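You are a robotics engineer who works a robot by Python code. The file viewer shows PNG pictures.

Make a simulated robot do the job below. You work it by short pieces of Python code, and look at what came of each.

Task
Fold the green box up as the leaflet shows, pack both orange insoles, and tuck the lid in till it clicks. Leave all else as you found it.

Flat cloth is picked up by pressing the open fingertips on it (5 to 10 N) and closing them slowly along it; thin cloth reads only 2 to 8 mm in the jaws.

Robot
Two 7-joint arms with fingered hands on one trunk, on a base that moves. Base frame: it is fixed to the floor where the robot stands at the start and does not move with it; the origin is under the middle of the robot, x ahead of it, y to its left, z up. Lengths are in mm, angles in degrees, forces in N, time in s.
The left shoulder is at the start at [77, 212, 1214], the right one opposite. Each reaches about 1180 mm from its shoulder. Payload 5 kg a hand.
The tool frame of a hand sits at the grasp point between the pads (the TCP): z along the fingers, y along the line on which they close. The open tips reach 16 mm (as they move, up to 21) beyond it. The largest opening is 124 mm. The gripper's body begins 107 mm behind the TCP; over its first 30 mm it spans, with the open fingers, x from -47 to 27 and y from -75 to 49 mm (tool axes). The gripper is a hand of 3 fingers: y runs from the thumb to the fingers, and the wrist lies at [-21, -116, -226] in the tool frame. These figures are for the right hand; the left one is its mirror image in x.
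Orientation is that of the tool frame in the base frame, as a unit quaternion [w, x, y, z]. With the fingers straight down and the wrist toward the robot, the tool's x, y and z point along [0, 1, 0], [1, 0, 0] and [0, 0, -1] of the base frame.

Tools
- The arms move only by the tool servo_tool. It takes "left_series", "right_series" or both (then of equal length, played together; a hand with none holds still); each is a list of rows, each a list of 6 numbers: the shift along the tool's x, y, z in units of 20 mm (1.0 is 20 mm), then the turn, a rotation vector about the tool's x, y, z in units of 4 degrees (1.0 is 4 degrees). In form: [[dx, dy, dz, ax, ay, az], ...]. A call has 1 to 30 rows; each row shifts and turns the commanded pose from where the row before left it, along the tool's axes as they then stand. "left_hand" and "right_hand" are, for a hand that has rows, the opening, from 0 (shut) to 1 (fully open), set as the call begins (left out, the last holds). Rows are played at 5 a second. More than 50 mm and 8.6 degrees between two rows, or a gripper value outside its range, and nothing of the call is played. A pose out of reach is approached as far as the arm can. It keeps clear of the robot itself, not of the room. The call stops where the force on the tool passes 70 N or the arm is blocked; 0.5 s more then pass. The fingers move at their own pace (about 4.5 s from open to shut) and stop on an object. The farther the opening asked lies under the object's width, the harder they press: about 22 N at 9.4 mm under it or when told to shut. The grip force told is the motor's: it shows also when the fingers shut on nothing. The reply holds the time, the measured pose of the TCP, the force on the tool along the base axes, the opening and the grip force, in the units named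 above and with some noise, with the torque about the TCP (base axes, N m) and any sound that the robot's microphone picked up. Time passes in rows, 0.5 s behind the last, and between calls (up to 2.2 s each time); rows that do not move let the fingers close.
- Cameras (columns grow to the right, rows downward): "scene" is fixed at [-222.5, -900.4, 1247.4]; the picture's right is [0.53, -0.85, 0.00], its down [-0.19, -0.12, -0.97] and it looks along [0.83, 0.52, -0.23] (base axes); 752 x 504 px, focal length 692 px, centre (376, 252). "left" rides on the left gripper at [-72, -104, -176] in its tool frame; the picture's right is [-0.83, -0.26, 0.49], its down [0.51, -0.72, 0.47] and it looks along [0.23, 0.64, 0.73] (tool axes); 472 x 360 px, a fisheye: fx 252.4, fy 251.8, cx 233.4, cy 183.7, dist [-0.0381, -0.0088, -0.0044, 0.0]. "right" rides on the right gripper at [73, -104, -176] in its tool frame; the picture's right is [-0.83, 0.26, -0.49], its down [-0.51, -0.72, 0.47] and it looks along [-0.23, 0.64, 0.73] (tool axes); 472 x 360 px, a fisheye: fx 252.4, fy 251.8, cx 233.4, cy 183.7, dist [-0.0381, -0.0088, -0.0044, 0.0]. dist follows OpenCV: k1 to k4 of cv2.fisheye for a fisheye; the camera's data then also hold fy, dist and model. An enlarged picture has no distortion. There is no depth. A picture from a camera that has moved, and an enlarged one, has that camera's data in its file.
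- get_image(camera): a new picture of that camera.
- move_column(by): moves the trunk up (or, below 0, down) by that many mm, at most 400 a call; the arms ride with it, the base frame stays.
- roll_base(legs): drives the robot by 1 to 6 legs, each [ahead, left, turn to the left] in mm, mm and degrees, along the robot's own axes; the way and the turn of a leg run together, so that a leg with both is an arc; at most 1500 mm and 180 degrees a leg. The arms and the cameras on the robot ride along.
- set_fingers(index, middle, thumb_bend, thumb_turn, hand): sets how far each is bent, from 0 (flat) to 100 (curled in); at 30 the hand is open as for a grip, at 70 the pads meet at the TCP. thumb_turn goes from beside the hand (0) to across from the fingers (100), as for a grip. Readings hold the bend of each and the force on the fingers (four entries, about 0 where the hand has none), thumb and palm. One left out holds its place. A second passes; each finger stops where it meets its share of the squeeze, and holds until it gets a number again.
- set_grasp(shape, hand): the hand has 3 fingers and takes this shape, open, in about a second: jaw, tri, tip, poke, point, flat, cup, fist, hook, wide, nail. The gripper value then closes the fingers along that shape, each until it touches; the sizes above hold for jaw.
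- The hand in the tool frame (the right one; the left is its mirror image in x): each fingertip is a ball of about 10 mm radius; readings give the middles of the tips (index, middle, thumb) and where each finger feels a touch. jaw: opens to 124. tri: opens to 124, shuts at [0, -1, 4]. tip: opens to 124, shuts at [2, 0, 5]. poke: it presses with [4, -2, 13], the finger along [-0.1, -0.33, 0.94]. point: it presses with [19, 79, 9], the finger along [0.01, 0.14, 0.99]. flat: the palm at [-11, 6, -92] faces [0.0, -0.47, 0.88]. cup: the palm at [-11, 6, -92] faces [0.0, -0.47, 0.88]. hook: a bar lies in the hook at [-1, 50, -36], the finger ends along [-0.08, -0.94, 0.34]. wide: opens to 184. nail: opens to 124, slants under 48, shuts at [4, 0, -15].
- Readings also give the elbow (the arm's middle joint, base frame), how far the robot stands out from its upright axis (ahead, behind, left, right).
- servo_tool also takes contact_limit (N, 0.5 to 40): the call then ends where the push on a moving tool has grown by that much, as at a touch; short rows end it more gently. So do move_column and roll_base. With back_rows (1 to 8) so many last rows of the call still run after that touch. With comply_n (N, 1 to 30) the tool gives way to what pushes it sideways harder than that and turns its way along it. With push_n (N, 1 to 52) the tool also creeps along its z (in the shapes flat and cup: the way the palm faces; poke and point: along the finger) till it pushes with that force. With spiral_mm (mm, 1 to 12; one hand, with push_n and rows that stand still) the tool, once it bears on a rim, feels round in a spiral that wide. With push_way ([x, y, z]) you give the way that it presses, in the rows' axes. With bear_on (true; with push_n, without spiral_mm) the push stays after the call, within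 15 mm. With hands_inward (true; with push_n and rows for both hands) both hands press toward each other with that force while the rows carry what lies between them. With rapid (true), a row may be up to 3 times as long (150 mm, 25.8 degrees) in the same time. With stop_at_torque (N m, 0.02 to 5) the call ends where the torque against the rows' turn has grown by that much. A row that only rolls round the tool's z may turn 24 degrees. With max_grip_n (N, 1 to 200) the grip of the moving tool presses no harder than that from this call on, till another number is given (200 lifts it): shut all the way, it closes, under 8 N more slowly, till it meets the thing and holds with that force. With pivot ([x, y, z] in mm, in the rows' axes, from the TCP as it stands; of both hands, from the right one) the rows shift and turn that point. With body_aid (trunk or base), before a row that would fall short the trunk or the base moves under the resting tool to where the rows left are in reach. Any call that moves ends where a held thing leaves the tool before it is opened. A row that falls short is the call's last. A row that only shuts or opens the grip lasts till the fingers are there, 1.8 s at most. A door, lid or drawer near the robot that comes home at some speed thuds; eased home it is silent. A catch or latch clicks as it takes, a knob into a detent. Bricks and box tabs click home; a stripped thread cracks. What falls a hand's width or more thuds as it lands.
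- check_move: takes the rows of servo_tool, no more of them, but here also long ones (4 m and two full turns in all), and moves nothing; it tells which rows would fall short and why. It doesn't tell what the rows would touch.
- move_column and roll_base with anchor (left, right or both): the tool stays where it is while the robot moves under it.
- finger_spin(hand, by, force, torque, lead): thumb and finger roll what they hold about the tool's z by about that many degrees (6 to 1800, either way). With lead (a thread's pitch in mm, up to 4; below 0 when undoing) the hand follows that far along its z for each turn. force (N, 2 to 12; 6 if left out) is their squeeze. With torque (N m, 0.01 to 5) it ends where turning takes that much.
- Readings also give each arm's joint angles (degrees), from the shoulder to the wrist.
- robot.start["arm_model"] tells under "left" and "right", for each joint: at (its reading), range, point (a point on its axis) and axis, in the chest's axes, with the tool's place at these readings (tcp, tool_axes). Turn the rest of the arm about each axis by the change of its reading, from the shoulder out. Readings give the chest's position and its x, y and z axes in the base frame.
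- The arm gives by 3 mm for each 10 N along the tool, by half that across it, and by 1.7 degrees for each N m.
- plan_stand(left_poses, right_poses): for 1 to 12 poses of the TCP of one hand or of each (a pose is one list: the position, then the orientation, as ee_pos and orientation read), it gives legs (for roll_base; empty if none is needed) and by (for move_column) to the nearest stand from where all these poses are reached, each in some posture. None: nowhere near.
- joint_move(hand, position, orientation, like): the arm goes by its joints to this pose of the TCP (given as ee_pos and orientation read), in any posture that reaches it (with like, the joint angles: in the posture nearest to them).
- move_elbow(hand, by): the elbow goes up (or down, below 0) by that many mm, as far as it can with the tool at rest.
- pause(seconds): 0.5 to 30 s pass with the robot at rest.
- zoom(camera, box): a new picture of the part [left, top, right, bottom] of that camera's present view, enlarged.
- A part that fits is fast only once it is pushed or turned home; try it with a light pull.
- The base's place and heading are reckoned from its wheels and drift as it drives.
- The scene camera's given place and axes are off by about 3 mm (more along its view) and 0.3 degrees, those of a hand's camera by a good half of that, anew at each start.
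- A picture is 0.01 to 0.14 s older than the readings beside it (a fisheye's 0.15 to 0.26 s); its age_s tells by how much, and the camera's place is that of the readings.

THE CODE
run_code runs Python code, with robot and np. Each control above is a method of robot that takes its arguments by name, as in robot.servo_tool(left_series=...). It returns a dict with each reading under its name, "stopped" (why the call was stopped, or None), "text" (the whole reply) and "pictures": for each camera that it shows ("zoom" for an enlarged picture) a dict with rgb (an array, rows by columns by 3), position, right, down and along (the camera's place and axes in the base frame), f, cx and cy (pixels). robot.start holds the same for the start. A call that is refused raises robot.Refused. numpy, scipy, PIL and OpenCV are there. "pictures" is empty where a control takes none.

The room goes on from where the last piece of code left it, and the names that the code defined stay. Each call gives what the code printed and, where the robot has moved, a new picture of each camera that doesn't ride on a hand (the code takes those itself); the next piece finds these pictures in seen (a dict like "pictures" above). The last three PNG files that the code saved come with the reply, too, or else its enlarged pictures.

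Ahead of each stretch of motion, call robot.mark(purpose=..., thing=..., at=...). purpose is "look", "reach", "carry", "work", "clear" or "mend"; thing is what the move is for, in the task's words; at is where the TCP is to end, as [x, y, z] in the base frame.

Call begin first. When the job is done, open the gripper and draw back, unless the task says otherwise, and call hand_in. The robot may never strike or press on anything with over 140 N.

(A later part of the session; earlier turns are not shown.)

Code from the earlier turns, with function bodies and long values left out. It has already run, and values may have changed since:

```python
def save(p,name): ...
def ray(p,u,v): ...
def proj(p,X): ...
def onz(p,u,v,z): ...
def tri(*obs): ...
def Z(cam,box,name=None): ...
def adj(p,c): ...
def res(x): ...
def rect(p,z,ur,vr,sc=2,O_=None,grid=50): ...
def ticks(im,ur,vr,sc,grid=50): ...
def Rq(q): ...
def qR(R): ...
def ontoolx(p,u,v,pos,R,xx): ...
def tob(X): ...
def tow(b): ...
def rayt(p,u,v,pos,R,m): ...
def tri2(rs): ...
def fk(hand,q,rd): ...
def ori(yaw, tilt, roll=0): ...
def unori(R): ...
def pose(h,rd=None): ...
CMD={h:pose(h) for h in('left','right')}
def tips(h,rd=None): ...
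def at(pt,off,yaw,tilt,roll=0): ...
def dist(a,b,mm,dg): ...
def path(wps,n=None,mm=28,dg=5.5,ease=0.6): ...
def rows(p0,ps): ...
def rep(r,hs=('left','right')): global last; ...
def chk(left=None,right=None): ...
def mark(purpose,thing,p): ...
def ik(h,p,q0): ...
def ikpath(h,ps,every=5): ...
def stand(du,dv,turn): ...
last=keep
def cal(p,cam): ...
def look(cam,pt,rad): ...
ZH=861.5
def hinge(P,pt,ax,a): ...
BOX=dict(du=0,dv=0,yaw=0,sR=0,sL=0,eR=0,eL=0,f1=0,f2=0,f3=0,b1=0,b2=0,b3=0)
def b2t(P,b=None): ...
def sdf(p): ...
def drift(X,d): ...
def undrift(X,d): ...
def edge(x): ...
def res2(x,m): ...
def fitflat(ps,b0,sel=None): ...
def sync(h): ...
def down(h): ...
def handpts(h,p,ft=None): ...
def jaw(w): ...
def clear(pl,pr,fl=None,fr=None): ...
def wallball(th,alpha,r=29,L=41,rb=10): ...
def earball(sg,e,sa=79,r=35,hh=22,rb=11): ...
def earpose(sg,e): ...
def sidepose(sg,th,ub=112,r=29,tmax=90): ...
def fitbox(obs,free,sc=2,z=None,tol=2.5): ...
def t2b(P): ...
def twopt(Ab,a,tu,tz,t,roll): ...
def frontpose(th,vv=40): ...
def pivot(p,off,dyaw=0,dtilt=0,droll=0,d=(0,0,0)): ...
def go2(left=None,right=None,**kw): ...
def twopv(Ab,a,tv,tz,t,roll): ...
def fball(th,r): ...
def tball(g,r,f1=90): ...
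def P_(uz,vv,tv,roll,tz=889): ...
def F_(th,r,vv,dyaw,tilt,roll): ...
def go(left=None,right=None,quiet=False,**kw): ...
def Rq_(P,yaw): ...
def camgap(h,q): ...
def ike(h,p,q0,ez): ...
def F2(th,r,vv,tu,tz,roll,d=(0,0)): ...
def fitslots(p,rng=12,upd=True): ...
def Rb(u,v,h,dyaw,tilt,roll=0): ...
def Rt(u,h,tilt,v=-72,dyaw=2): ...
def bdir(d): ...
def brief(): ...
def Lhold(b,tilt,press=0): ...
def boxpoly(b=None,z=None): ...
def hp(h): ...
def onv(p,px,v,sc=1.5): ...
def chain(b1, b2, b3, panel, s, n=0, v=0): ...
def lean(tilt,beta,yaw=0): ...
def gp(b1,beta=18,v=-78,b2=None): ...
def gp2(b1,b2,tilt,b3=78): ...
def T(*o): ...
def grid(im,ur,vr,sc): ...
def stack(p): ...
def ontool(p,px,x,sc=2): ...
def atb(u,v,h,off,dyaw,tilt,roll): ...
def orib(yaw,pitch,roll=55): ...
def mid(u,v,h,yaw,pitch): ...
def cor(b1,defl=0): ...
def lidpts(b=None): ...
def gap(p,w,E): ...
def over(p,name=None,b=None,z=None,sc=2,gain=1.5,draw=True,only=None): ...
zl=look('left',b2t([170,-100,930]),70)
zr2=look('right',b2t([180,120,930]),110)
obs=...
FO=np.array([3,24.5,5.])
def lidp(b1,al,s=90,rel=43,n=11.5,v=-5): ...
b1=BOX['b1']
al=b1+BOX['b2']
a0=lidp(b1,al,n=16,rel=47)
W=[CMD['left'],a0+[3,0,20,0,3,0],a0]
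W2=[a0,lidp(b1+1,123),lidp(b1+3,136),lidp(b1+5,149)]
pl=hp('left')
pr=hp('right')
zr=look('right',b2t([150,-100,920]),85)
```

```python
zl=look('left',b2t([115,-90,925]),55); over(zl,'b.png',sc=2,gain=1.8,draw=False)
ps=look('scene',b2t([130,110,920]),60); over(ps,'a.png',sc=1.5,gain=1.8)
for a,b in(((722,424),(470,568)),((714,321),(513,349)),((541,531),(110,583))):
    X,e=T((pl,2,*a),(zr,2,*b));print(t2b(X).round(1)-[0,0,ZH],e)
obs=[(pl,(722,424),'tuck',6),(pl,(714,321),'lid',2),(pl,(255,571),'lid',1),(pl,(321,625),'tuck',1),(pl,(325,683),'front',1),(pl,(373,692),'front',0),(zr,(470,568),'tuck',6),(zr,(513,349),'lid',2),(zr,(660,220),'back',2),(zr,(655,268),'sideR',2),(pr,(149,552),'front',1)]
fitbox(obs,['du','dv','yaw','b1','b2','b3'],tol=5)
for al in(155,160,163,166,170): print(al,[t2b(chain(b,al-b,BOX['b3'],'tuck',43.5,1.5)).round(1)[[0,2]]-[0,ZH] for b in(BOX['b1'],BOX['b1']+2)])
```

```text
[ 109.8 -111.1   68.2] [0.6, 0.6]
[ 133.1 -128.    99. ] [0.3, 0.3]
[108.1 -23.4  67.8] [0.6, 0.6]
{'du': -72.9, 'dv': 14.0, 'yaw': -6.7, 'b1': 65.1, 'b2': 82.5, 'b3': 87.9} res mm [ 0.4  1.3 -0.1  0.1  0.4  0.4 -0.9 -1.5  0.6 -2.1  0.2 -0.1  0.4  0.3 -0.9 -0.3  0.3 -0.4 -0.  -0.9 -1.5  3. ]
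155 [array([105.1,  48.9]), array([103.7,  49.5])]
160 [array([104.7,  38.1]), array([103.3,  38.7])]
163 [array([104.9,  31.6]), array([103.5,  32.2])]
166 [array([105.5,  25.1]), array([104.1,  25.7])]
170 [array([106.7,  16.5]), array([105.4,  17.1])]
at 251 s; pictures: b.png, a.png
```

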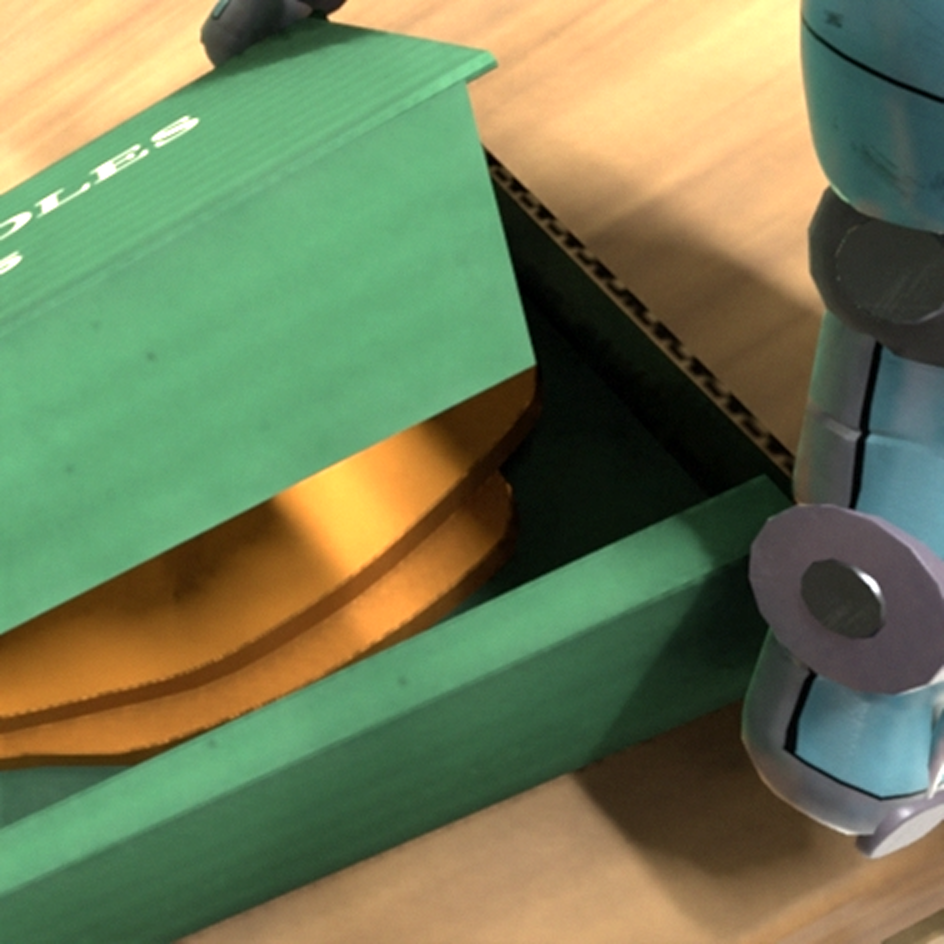

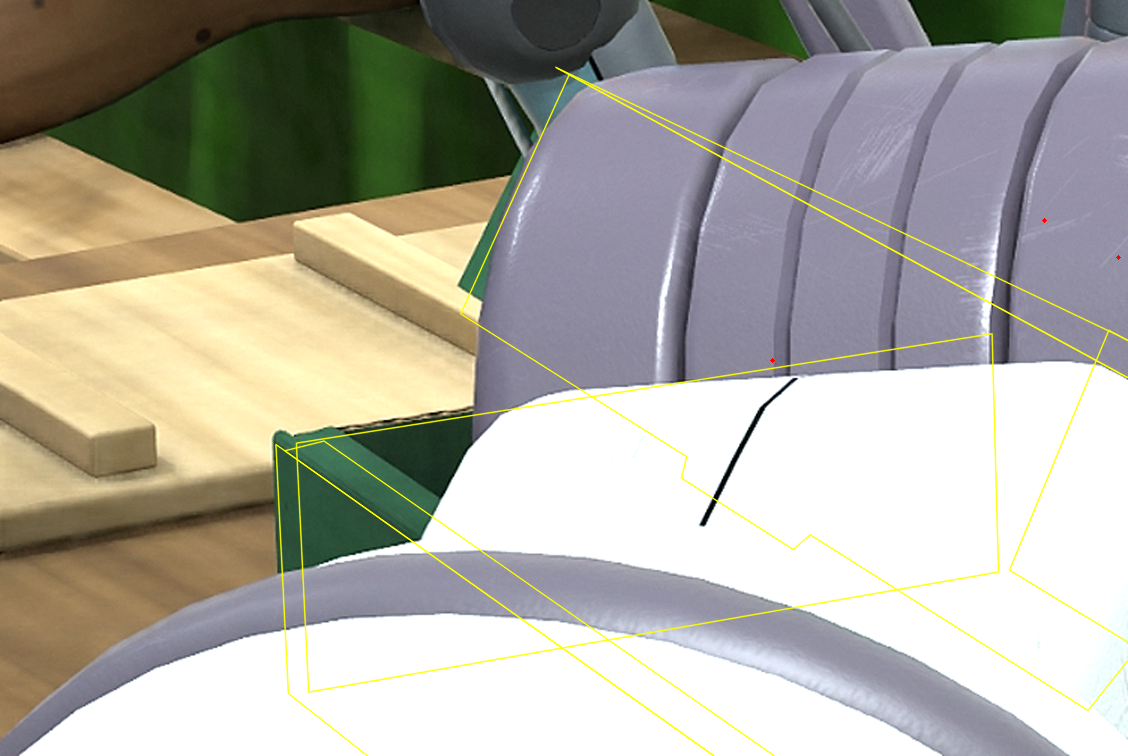

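```python
W3=[CMD['left'],lidp(65,160,n=11),lidp(66,168,s=98,rel=14,n=12)]
mark('work','green box lid',W3[-1])
r=go2(left=path(W3,n=8),right=[CMD['right']]*8)
BOX.update(b1=66,b2=101,b3=80)
pl=hp('left'); over(pl,'b.png',gain=1.4); pr=hp('right'); over(pr,'c.png',gain=1.6)
zr=look('right',b2t([150,-100,910]),85); over(zr,'a.png',sc=2,gain=1.8)
print([t2b(t).round(1) for t in tips('right')],[t2b(t).round(1) for t in tips('left')],last['right_bend'])
```

```text
t 253.1 stopped: None
   left_touch : [None, [9.7, 21.5, 16.5], None]
   right_touch : [None, [-18.7, 82.8, -9.8], [-29.1, -59.0, -29.3]]
   left joints allow a turn about the tool's z of : [230.0, -110.0]
   right joints allow a turn about the tool's z of : [120.0, -30.0]
t 253.1 stopped: None
   left_touch : [None, [9.7, 21.5, 16.5], None]
   right_touch : [None, [-18.7, 82.8, -9.8], [-29.1, -59.0, -29.3]]
   left joints allow a turn about the tool's z of : [230.0, -110.0]
   right joints allow a turn about the tool's z of : [120.0, -30.0]
  left pose [ 37.5  10.4 937.1  -6.8   2.   -0. ] cmd [ 36.9  10.6 937.   -6.7   2.    0. ] F [-0.5 -0.2  1.8] w 30.5 ff [0.0, 1.3, 0.0, 0.0, 0.1, 0.0]
     tips [[62.2, -0.5, 933.0], [64.7, 23.3, 933.0], [11.9, 13.2, 932.4]] tool [[-7.9, 25.7, 5.0], [16.0, 25.3, 5.0], [-0.3, -25.9, 3.8]] q [126.5, 35.3, -106.4, 113.7, 51.0, -67.7, 83.9]
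  right pose [ 66.7 -82.8 908.2 -11.3   0.2  54.5] cmd [ 67.  -80.8 903.9 -11.7  -0.2  54.9] F [ 1.  -0.1  6.1] w 173.8 ff [0.1, 4.8, 0.1, 0.1, 4.3, 0.0]
     tips [[167.6, -109.5, 927.5], [152.1, -110.8, 891.7], [-15.3, -93.4, 884.0]] tool [[12.0, 104.3, -16.0], [-19.6, 89.3, 1.2], [-35.1, -78.3, -7.8]] q [57.0, 41.8, -33.8, 112.6, 44.8, -46.1, 74.7]
[array([ 254.2, -112.1,  927.5]), array([ 239. , -115.2,  891.7]), array([  70.6, -117.4,  884. ])] [array([136.9, -16.1, 933. ]), array([136.5,   7.8, 933. ]), array([ 85.3,  -8.3, 932.4])] [11.0, 21.0, 14.0, 100.0]
at 253 s; pictures: scene, b.png, c.png, a.png
```

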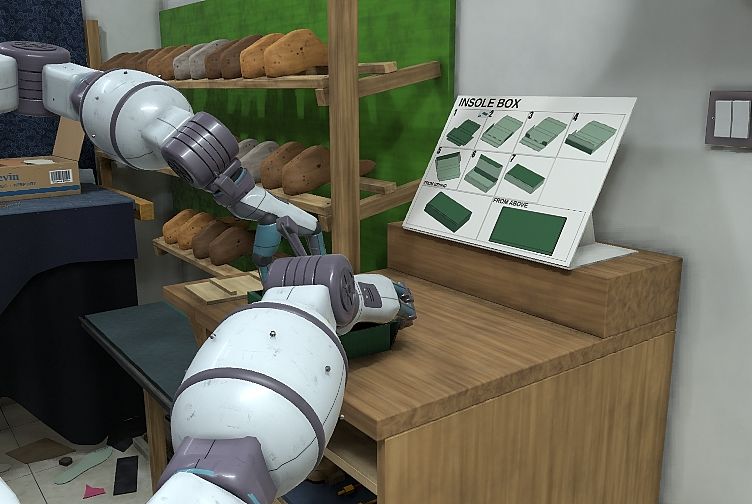

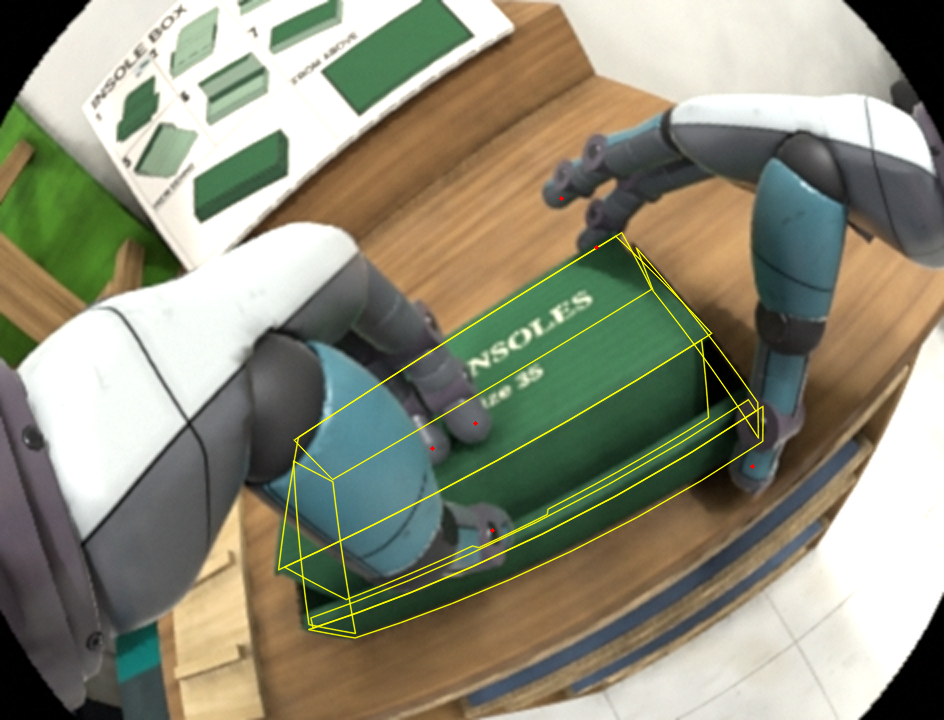

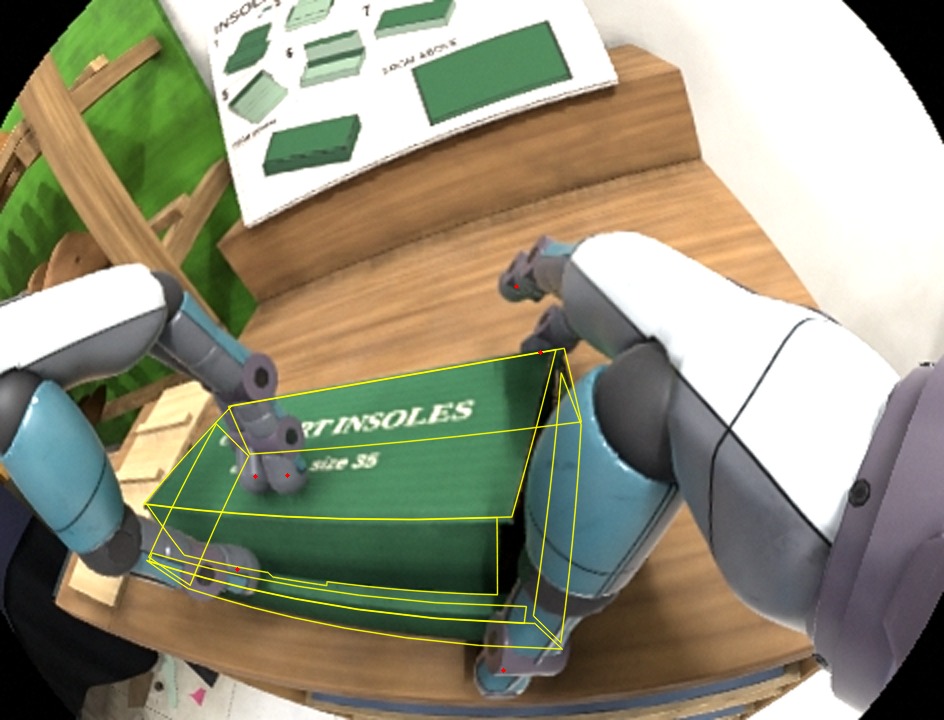

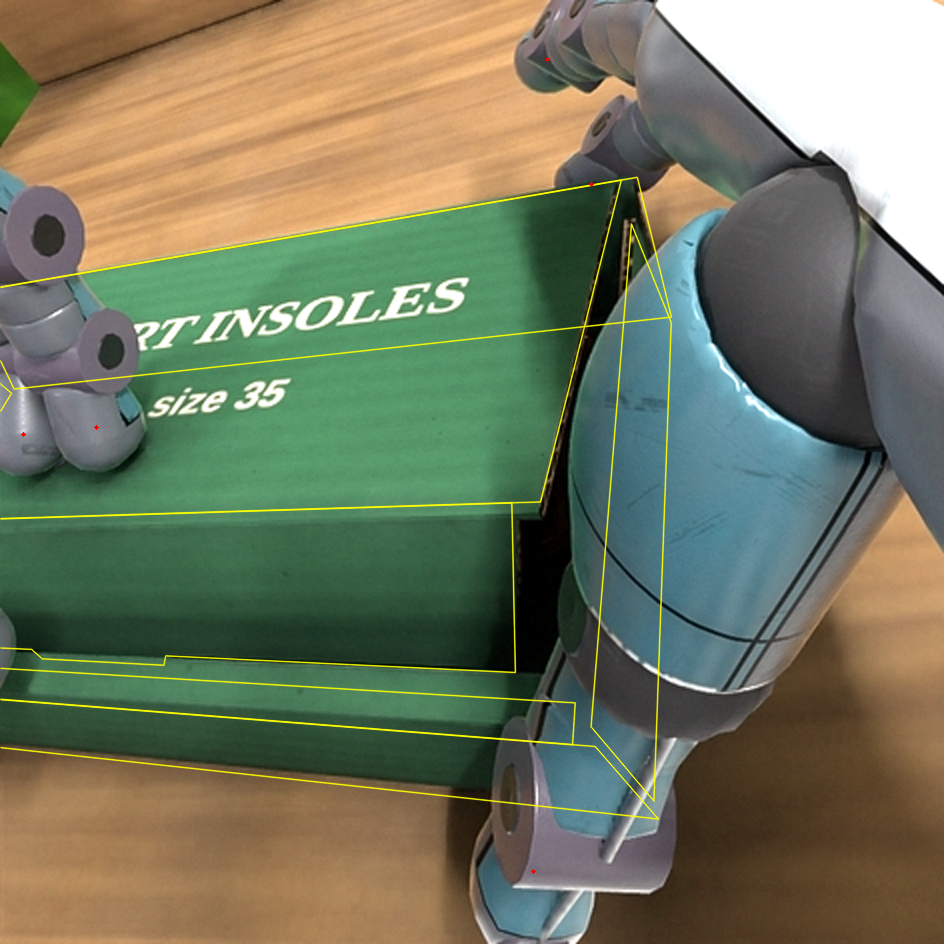

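```python
mark('work','green box back wall',CMD['right'])
r=robot.set_fingers(middle=55,hand='right'); rep(r)
print([t2b(t).round(1) for t in tips('right')],last['right_bend'])
pl=hp('left'); over(pl,'b.png',gain=1.4); pr=hp('right'); over(pr,'c.png',gain=1.6)
```

```text
t 253.9 stopped: None
   left_mean force : [0.01, -0.24, 1.44]
   left_touch : [[-14.2, 25.4, 16.1], None, None]
   right_mean force : [0.96, -0.93, 5.18]
   right_touch : [None, [-15.3, 78.6, -8.7], [-28.5, -58.5, -30.9]]
  left pose [ 37.1  10.7 936.8  -6.8   2.   -0. ] cmd [ 36.9  10.6 937.   -6.7   2.    0. ] F [-0.9 -0.4  0.5] w 31.1 ff [1.1, 0.1, 0.0, 0.0, 0.0, 0.0]
     tips [[61.8, -0.2, 932.7], [64.1, 22.9, 934.0], [11.5, 13.5, 932.1]] tool [[-7.9, 25.7, 5.0], [15.3, 25.3, 3.7], [-0.3, -25.9, 3.8]] q [126.5, 35.3, -106.4, 113.7, 50.9, -67.7, 83.9]
  right pose [ 66.4 -82.7 908.  -11.8  -0.1  54.7] cmd [ 67.  -80.8 903.9 -11.7  -0.2  54.9] F [ 0.9 -1.6  5.2] w 174.1 ff [0.0, 5.4, 0.0, 0.0, 4.8, 0.0]
     tips [[167.3, -109.9, 926.9], [148.1, -105.3, 893.3], [-16.0, -96.7, 882.2]] tool [[12.0, 104.3, -16.0], [-15.1, 84.6, 3.9], [-38.7, -77.8, -10.0]] q [56.9, 41.7, -33.7, 112.7, 44.5, -46.2, 75.0]
[array([ 253.9, -112.6,  926.9]), array([ 234.3, -110.2,  893.3]), array([  70.4, -120.8,  882.2])] [11.0, 24.0, 17.0, 100.0]
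at 254 s; pictures: scene, b.png, c.png
```

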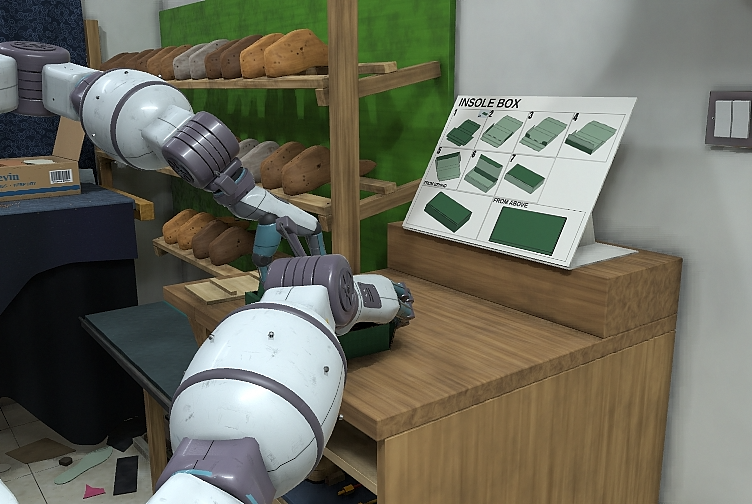

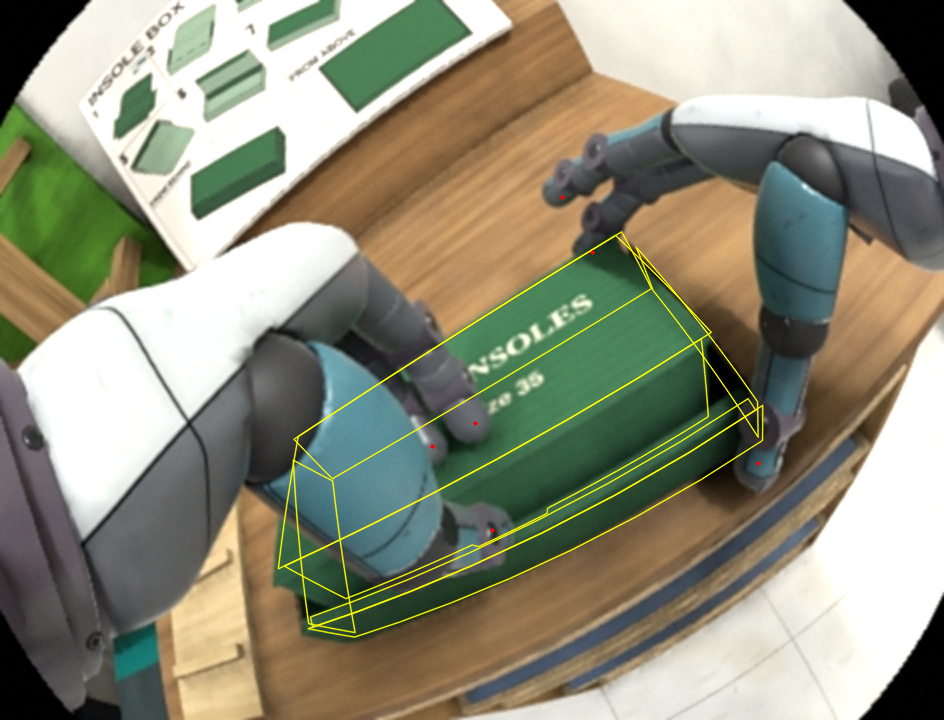

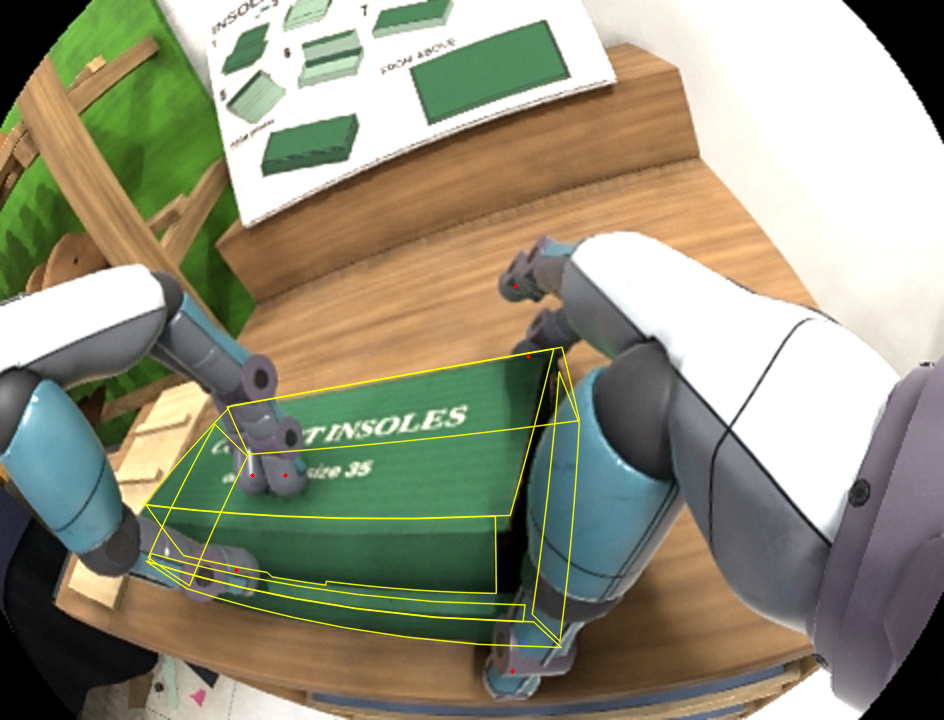

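```python
def touches(h):
    p=pose(h);R_=ori(*p[3:]);return [None if t is None else (t2b(p[:3]+R_@np.array(t))-[0,0,ZH]).round(1) for t in last.get(h+'_touch',[])]
for i in range(2):
    r=robot.set_fingers(middle=70,thumb_bend=55,hand='right'); rep(r,('right',))
    tc=touches('right');print(tc,last['right_bend'])
    if r['stopped'] or tc[1] is None or tc[2] is None or tc[1][0]-tc[2][0]<129: break
pl=hp('left'); over(pl,'b.png',gain=1.4,draw=False); pr=hp('right'); over(pr,'c.png',gain=1.6,draw=False)
zr=look('right',b2t([150,-100,910]),85); over(zr,'a.png',sc=2,gain=1.8,draw=False)
```

```text
t 254.9 stopped: None
   left_mean force : [-0.41, 0.32, 1.68]
   left_touch : [[-13.8, 26.3, 15.5], None, None]
   right_mean force : [-2.09, -0.3, 5.75]
   right_touch : [None, [-15.2, 73.7, 0.0], [-28.4, -56.6, -30.0]]
  right pose [ 65.5 -82.  907.5 -11.6   0.2  54.5] cmd [ 67.  -80.8 903.9 -11.7  -0.2  54.9] F [-2.9 -1.7  7.2] w 171.3 ff [0.0, 7.3, 0.0, 0.1, 10.2, 0.0]
     tips [[166.4, -109.2, 926.7], [143.8, -102.7, 892.1], [-12.8, -96.1, 881.1]] tool [[12.0, 104.3, -16.0], [-15.1, 80.8, 5.5], [-38.6, -73.9, -8.9]] q [56.8, 41.8, -33.7, 112.8, 44.4, -46.3, 75.1]
[None, array([ 222.3, -112.1,   33.8]), array([  89.6, -132.5,   40.2])] [11.0, 26.0, 17.0, 100.0]
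t 255.8 stopped: None
   left_mean force : [-0.16, 0.37, 1.22]
   left_touch : [None, [9.1, 21.8, 16.4], None]
   right_mean force : [-3.01, -0.53, 5.91]
   right_touch : [None, [-15.1, 71.5, 3.8], [-29.4, -54.9, -30.1]]
  right pose [ 65.5 -81.8 907.4 -11.7   0.1  54.7] cmd [ 67.  -80.8 903.9 -11.7  -0.2  54.9] F [-2.3 -1.8  5.9] w 170.5 ff [0.1, 6.8, 0.0, 0.0, 10.2, 0.1]
     tips [[166.4, -109.1, 926.5], [142.1, -102.3, 892.4], [-11.6, -95.3, 880.2]] tool [[12.0, 104.3, -16.0], [-14.8, 79.1, 5.1], [-38.9, -72.8, -7.9]] q [56.9, 41.8, -33.7, 112.8, 44.6, -46.2, 75.0]
[None, array([ 220.3, -108.5,   31.4]), array([  91.2, -133. ,   39.3])] [11.0, 27.0, 19.0, 100.0]
at 256 s; pictures: scene, b.png, c.png, a.png
```

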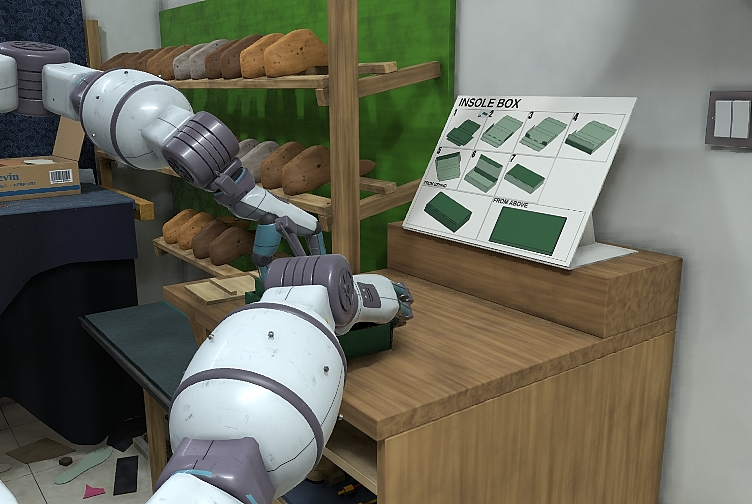

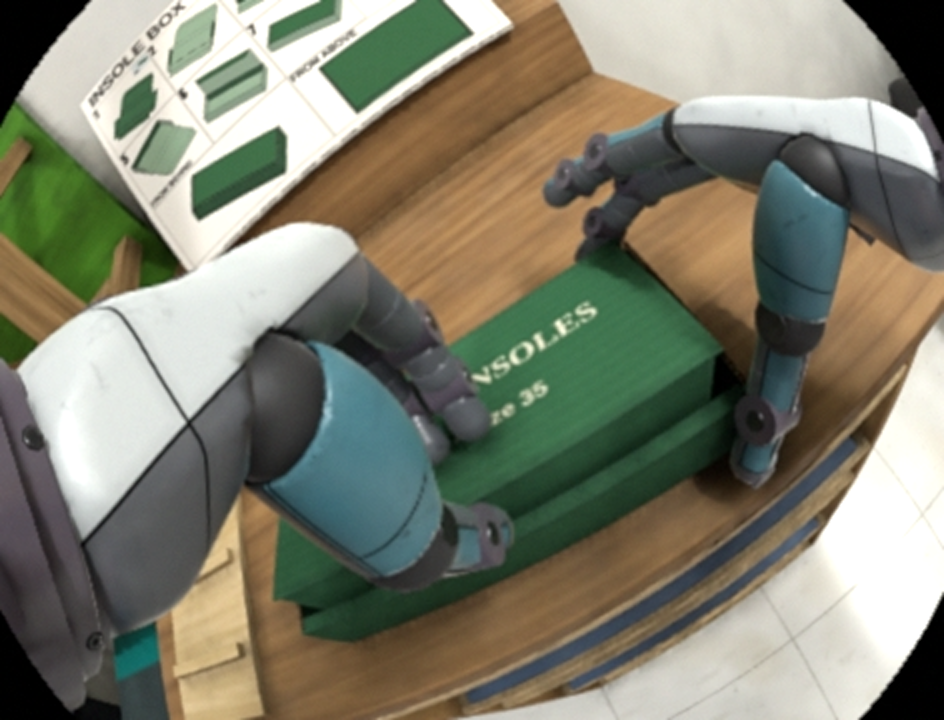

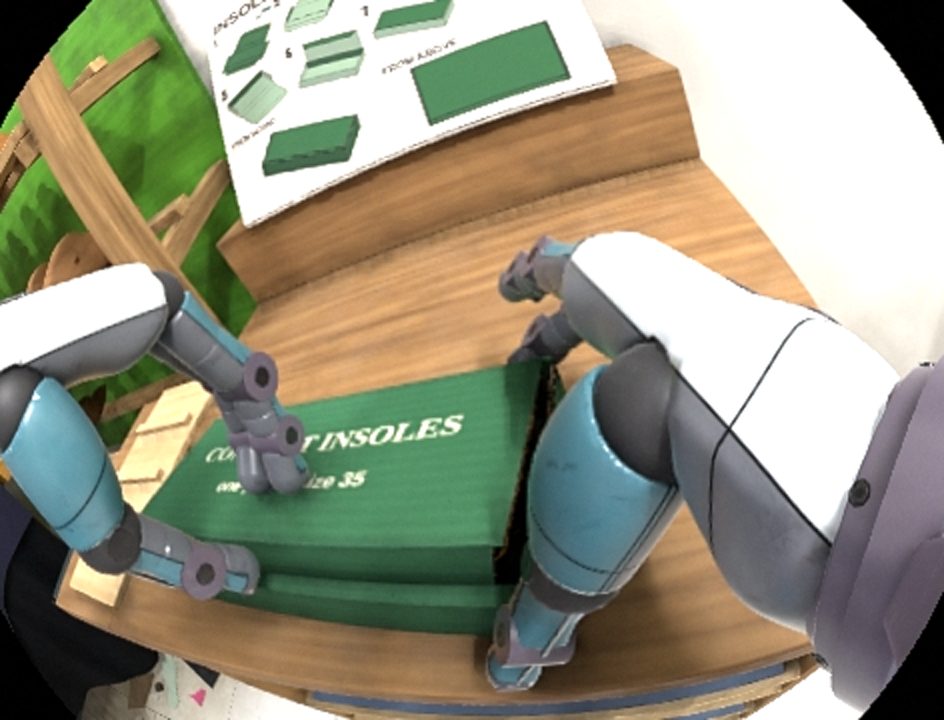

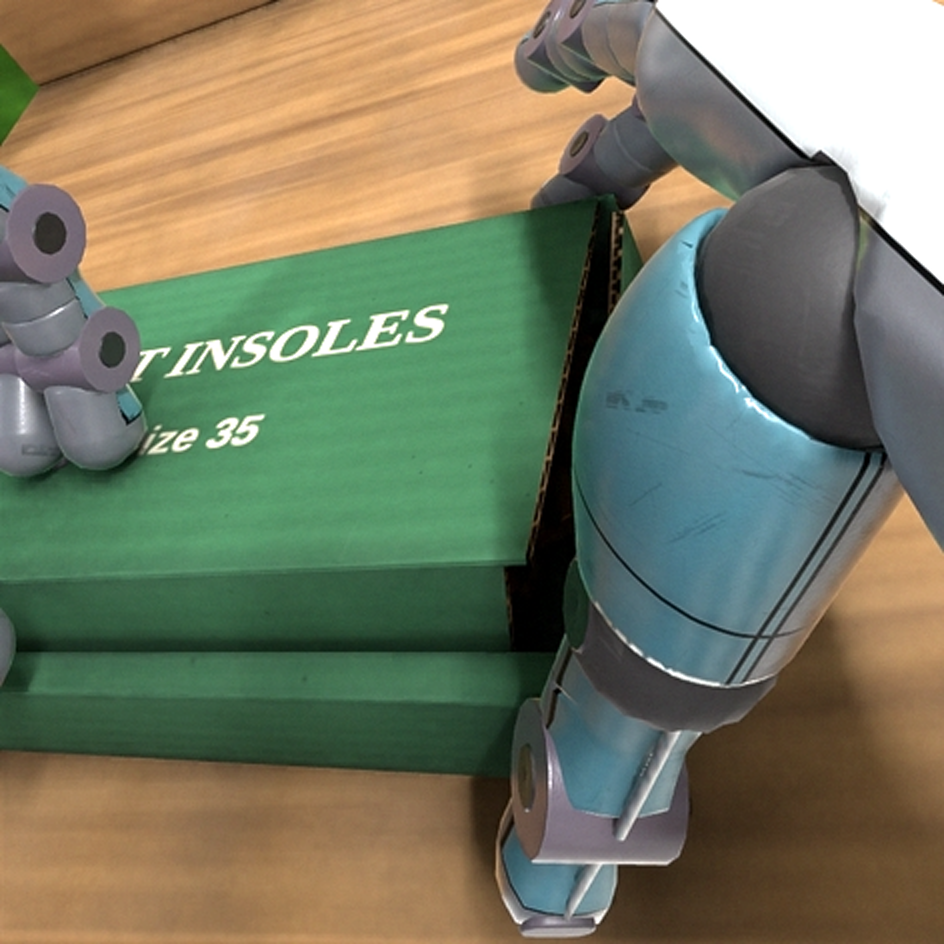

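```python
obs=[(pl,(722,349),'lid',2),(pl,(273,599),'lid',1),(pl,(303,632),'front',1),(pl,(349,640),'front',0),(pl,(624,247),'back',2),(zr,(529,564),'lid',2),(zr,(613,195),'back',2),(zr,(617,212),'sideR',2),(zr,(598,200),'lid',3),(pr,(218,420),'back',1)]
fitbox(obs,['du','dv','yaw','b1','b2'],tol=5)
BOX['b3']=86
over(pl,'b.png',gain=1.6); over(zr,'a.png',sc=2,gain=1.8)
print([t2b(t).round(1) for t in tips('left')],t2b(chain(BOX['b1'],BOX['b2'],86,'tuck',0)),t2b(chain(BOX['b1'],BOX['b2'],86,'tuck',43.5)))
```

```text
{'du': -71.8, 'dv': 16.6, 'yaw': -5.7, 'b1': 86.6, 'b2': 81.4} res mm [ 0.1  0.9  1.4 -2.2  1.6 -0.8  2.2 -0.7 -0.3 -3.7 -2.1 -0.1  0.3  1.1 -0.5  1.1 -0.1  0.6 -4.1 -0.1]
[array([135.4, -18.2, 932.9]), array([135.4,   4.8, 932.4]), array([ 83.9,  -9.6, 932.3])] [102.5   0.  928.1] [ 90.5   0.  886.2]
at 256 s; pictures: b.png, a.png
```

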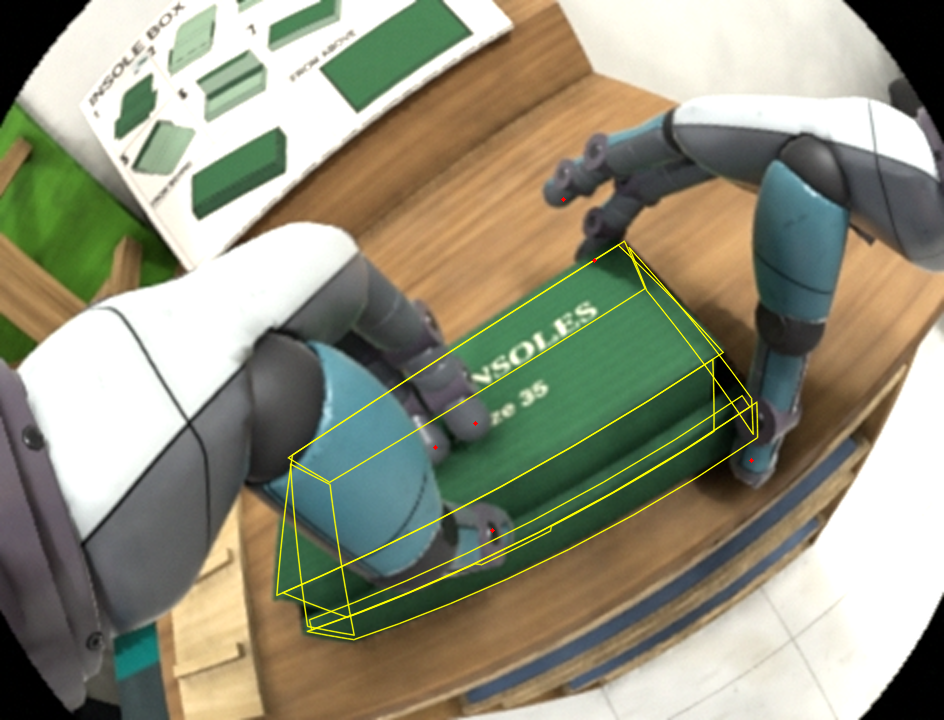

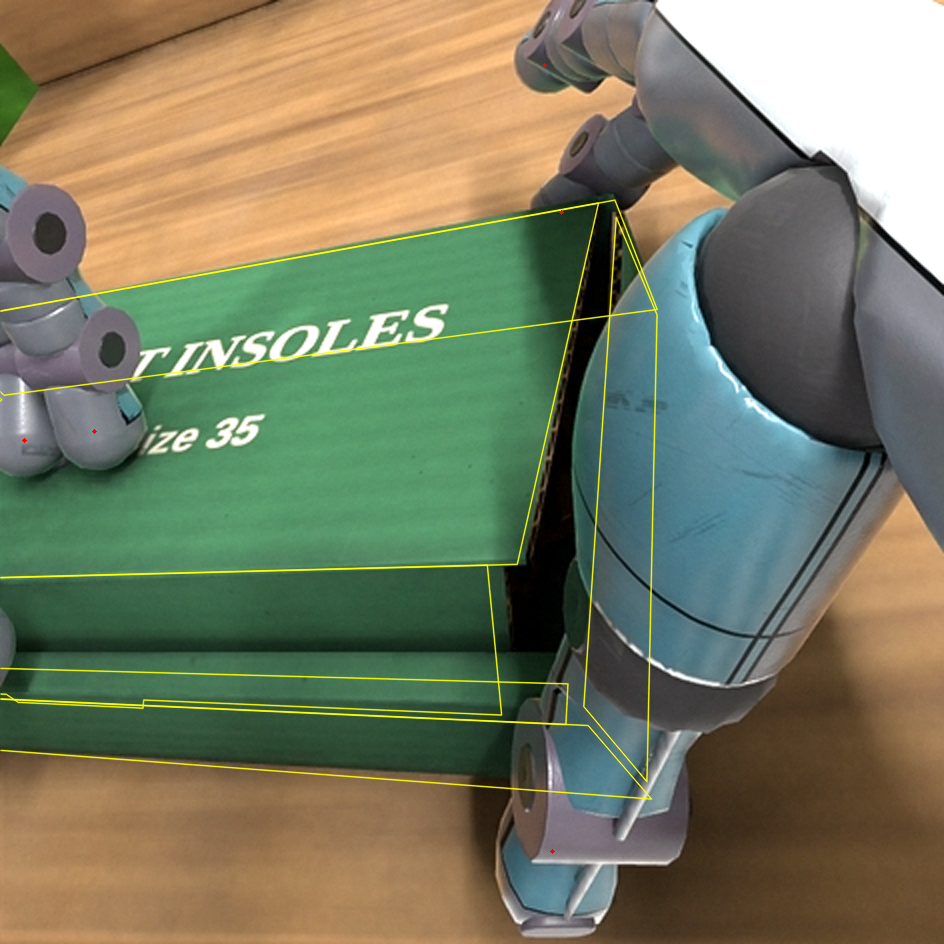

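```python
FO=np.array([3,25.5,5.])
e1=atb(114,-3,68,FO,0,2,0); e2=atb(108,-3,58,FO,0,2,0); e3=atb(107,-3,49,FO,0,2,0)
mark('work','green box lid',e3)
L=list(path([CMD['left'],e1,e2,e3],n=9))+[e3]*2
r=go(left=L)
BOX.update(b1=88,b2=92,b3=90)
pl=hp('left'); over(pl,'b.png',gain=1.6,draw=False)
zr=look('right',b2t([150,-100,910]),85); over(zr,'a.png',sc=2,gain=1.8,draw=False)
print(touches('left'),touches('right'))
```

```text
t 258.1 stopped: None
   left_mean force : [3.04, -1.0, 9.91]
   left_touch : [[-14.9, 26.6, 15.4], None, None]
   right_mean force : [-3.57, -0.02, 6.01]
   right_touch : [None, [-15.5, 68.3, 4.9], [-28.9, -55.1, -29.9]]
   left joints allow a turn about the tool's z of : [230.0, -100.0]
  left pose [ 10.8  15.8 920.3  -5.8   3.   -0.2] cmd [  9.3  17.5 914.6  -5.7   2.    0. ] F [ 3.  -0.2  9.5] w 32.1 ff [10.2, 0.0, 0.1, 0.0, 0.0, 0.0]
     tips [[36.0, 5.2, 916.5], [37.8, 28.9, 917.5], [-14.8, 18.0, 915.2]] tool [[-8.0, 25.9, 5.2], [15.8, 25.3, 4.1], [-0.3, -25.9, 3.8]] q [125.3, 36.6, -107.3, 118.0, 46.8, -69.7, 88.6]
  right pose [ 65.2 -81.7 907.5 -11.7   0.1  54.7] cmd [ 67.  -80.8 903.9 -11.7  -0.2  54.9] F [-3.4 -2.1  4.7] w 170.1 ff [0.1, 6.4, 0.0, 0.0, 9.8, 0.1]
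     tips [[166.0, -109.0, 926.6], [140.3, -101.4, 892.6], [-11.6, -96.8, 880.3]] tool [[12.0, 104.3, -16.0], [-14.5, 77.5, 5.4], [-39.7, -72.1, -9.1]] q [56.9, 41.8, -33.7, 112.9, 44.6, -46.3, 75.1]
[array([110.4, -22.5,  44.9]), None, None] [None, array([ 214.2, -111.3,   30.6]), array([  87.7, -134.2,   39.7])]
at 258 s; pictures: scene, b.png, a.png
```

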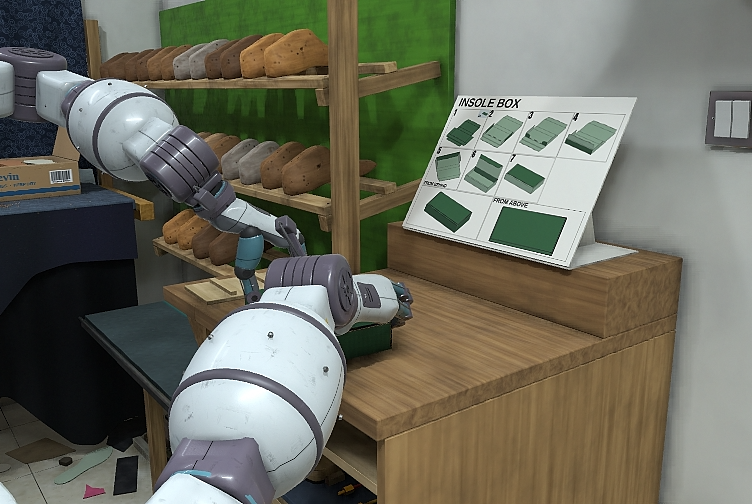

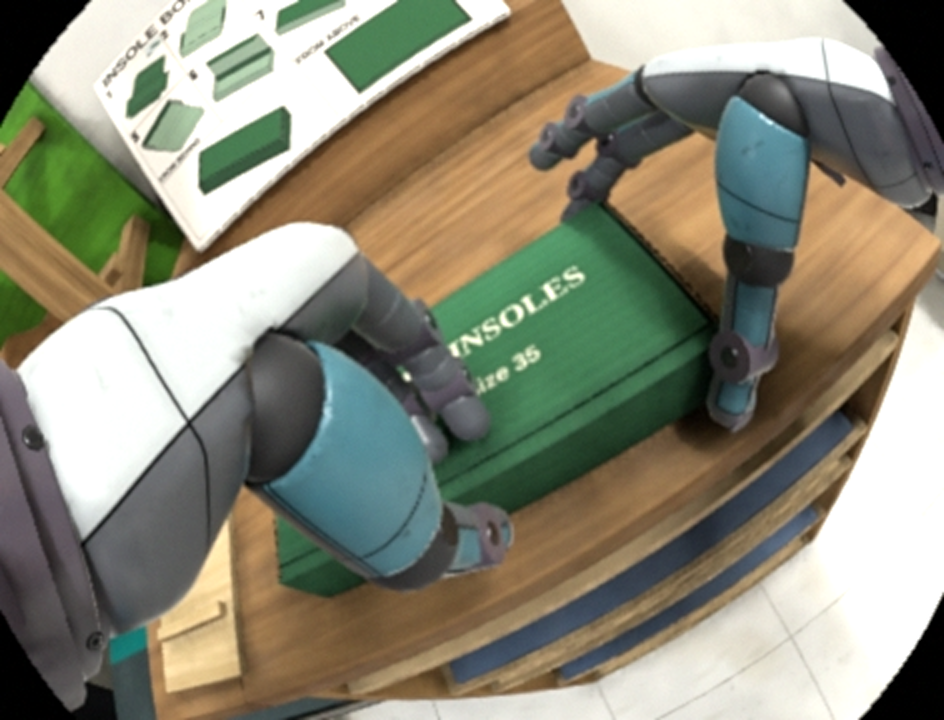

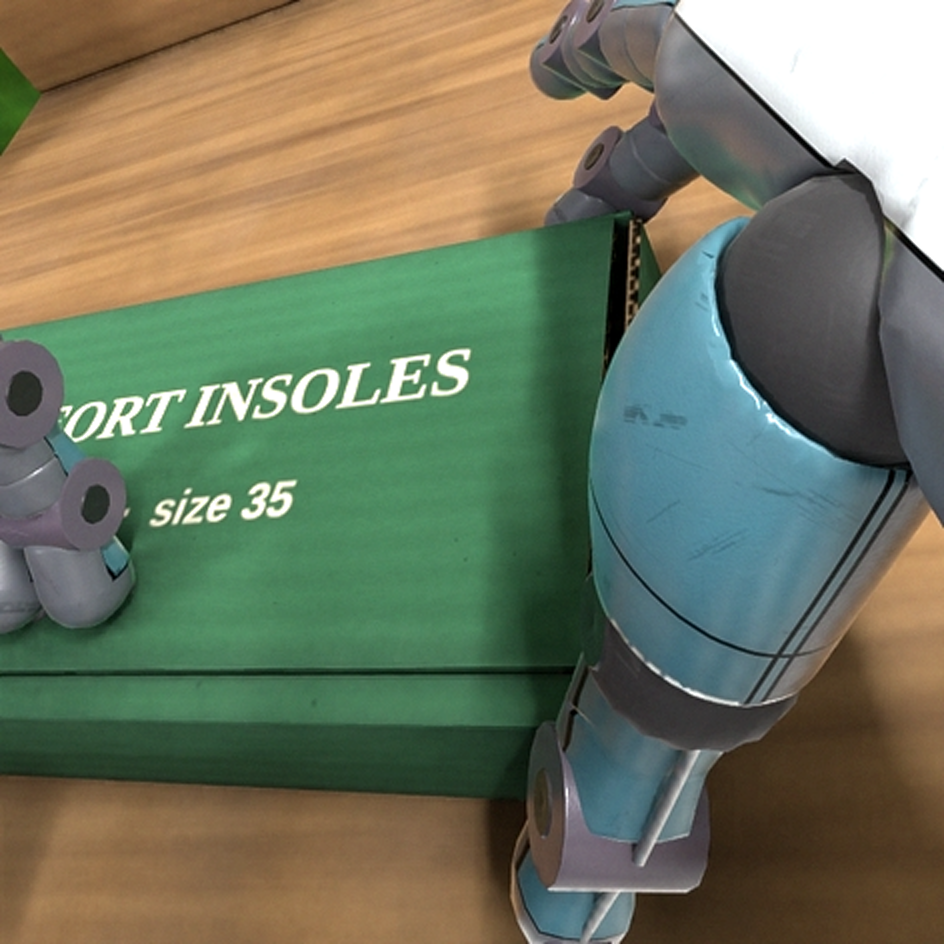

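```python
e4=e3-np.array([0,0,7,0,0,0])
r=go(left=list(path([e3,e4],n=4))+[e4])
zr=look('right',b2t([150,-100,910]),85); over(zr,'a.png',sc=2,gain=1.8,draw=False)
ps=look('scene',b2t([100,125,890]),40); over(ps,'b.png',sc=1.5,gain=1.8,draw=False)
print(touches('left'),touches('right'))
```

```text
t 259.2 stopped: None
   left_touch : [[-12.8, 25.9, 15.9], None, None]
   right_touch : [None, [-16.0, 69.9, 5.4], [-29.4, -54.5, -30.1]]
   left joints allow a turn about the tool's z of : [230.0, -100.0]
  left pose [ 11.   15.6 919.9  -5.7   3.8  -0.6] cmd [  9.3  17.5 907.6  -5.7   2.    0. ] F [ 4.4  1.3 23.8] w 30.7 ff [22.8, 0.0, 0.0, 0.0, 0.0, 0.0]
     tips [[35.7, 4.5, 917.0], [37.9, 28.8, 917.3], [-14.5, 17.8, 914.4]] tool [[-8.6, 25.4, 4.7], [15.8, 25.3, 4.1], [-0.3, -25.9, 3.8]] q [124.8, 36.9, -107.2, 118.3, 45.3, -69.6, 89.3]
  right pose [ 64.  -81.4 907.7 -11.7   0.1  54.7] cmd [ 67.  -80.8 903.9 -11.7  -0.2  54.9] F [-2.3 -1.   5. ] w 169.5 ff [0.1, 6.8, 0.0, 0.0, 9.2, 0.0]
     tips [[164.8, -108.6, 926.8], [139.0, -101.1, 892.8], [-12.8, -96.4, 880.5]] tool [[12.0, 104.3, -16.0], [-14.5, 77.5, 5.4], [-39.7, -72.1, -9.1]] q [56.9, 41.8, -33.7, 112.8, 44.6, -46.2, 75.0]
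[array([110.1, -20.6,  44.4]), None, None] [None, array([ 214.6, -111.1,   30.1]), array([  87. , -134.4,   39.6])]
at 259 s; pictures: scene, a.png, b.png
```

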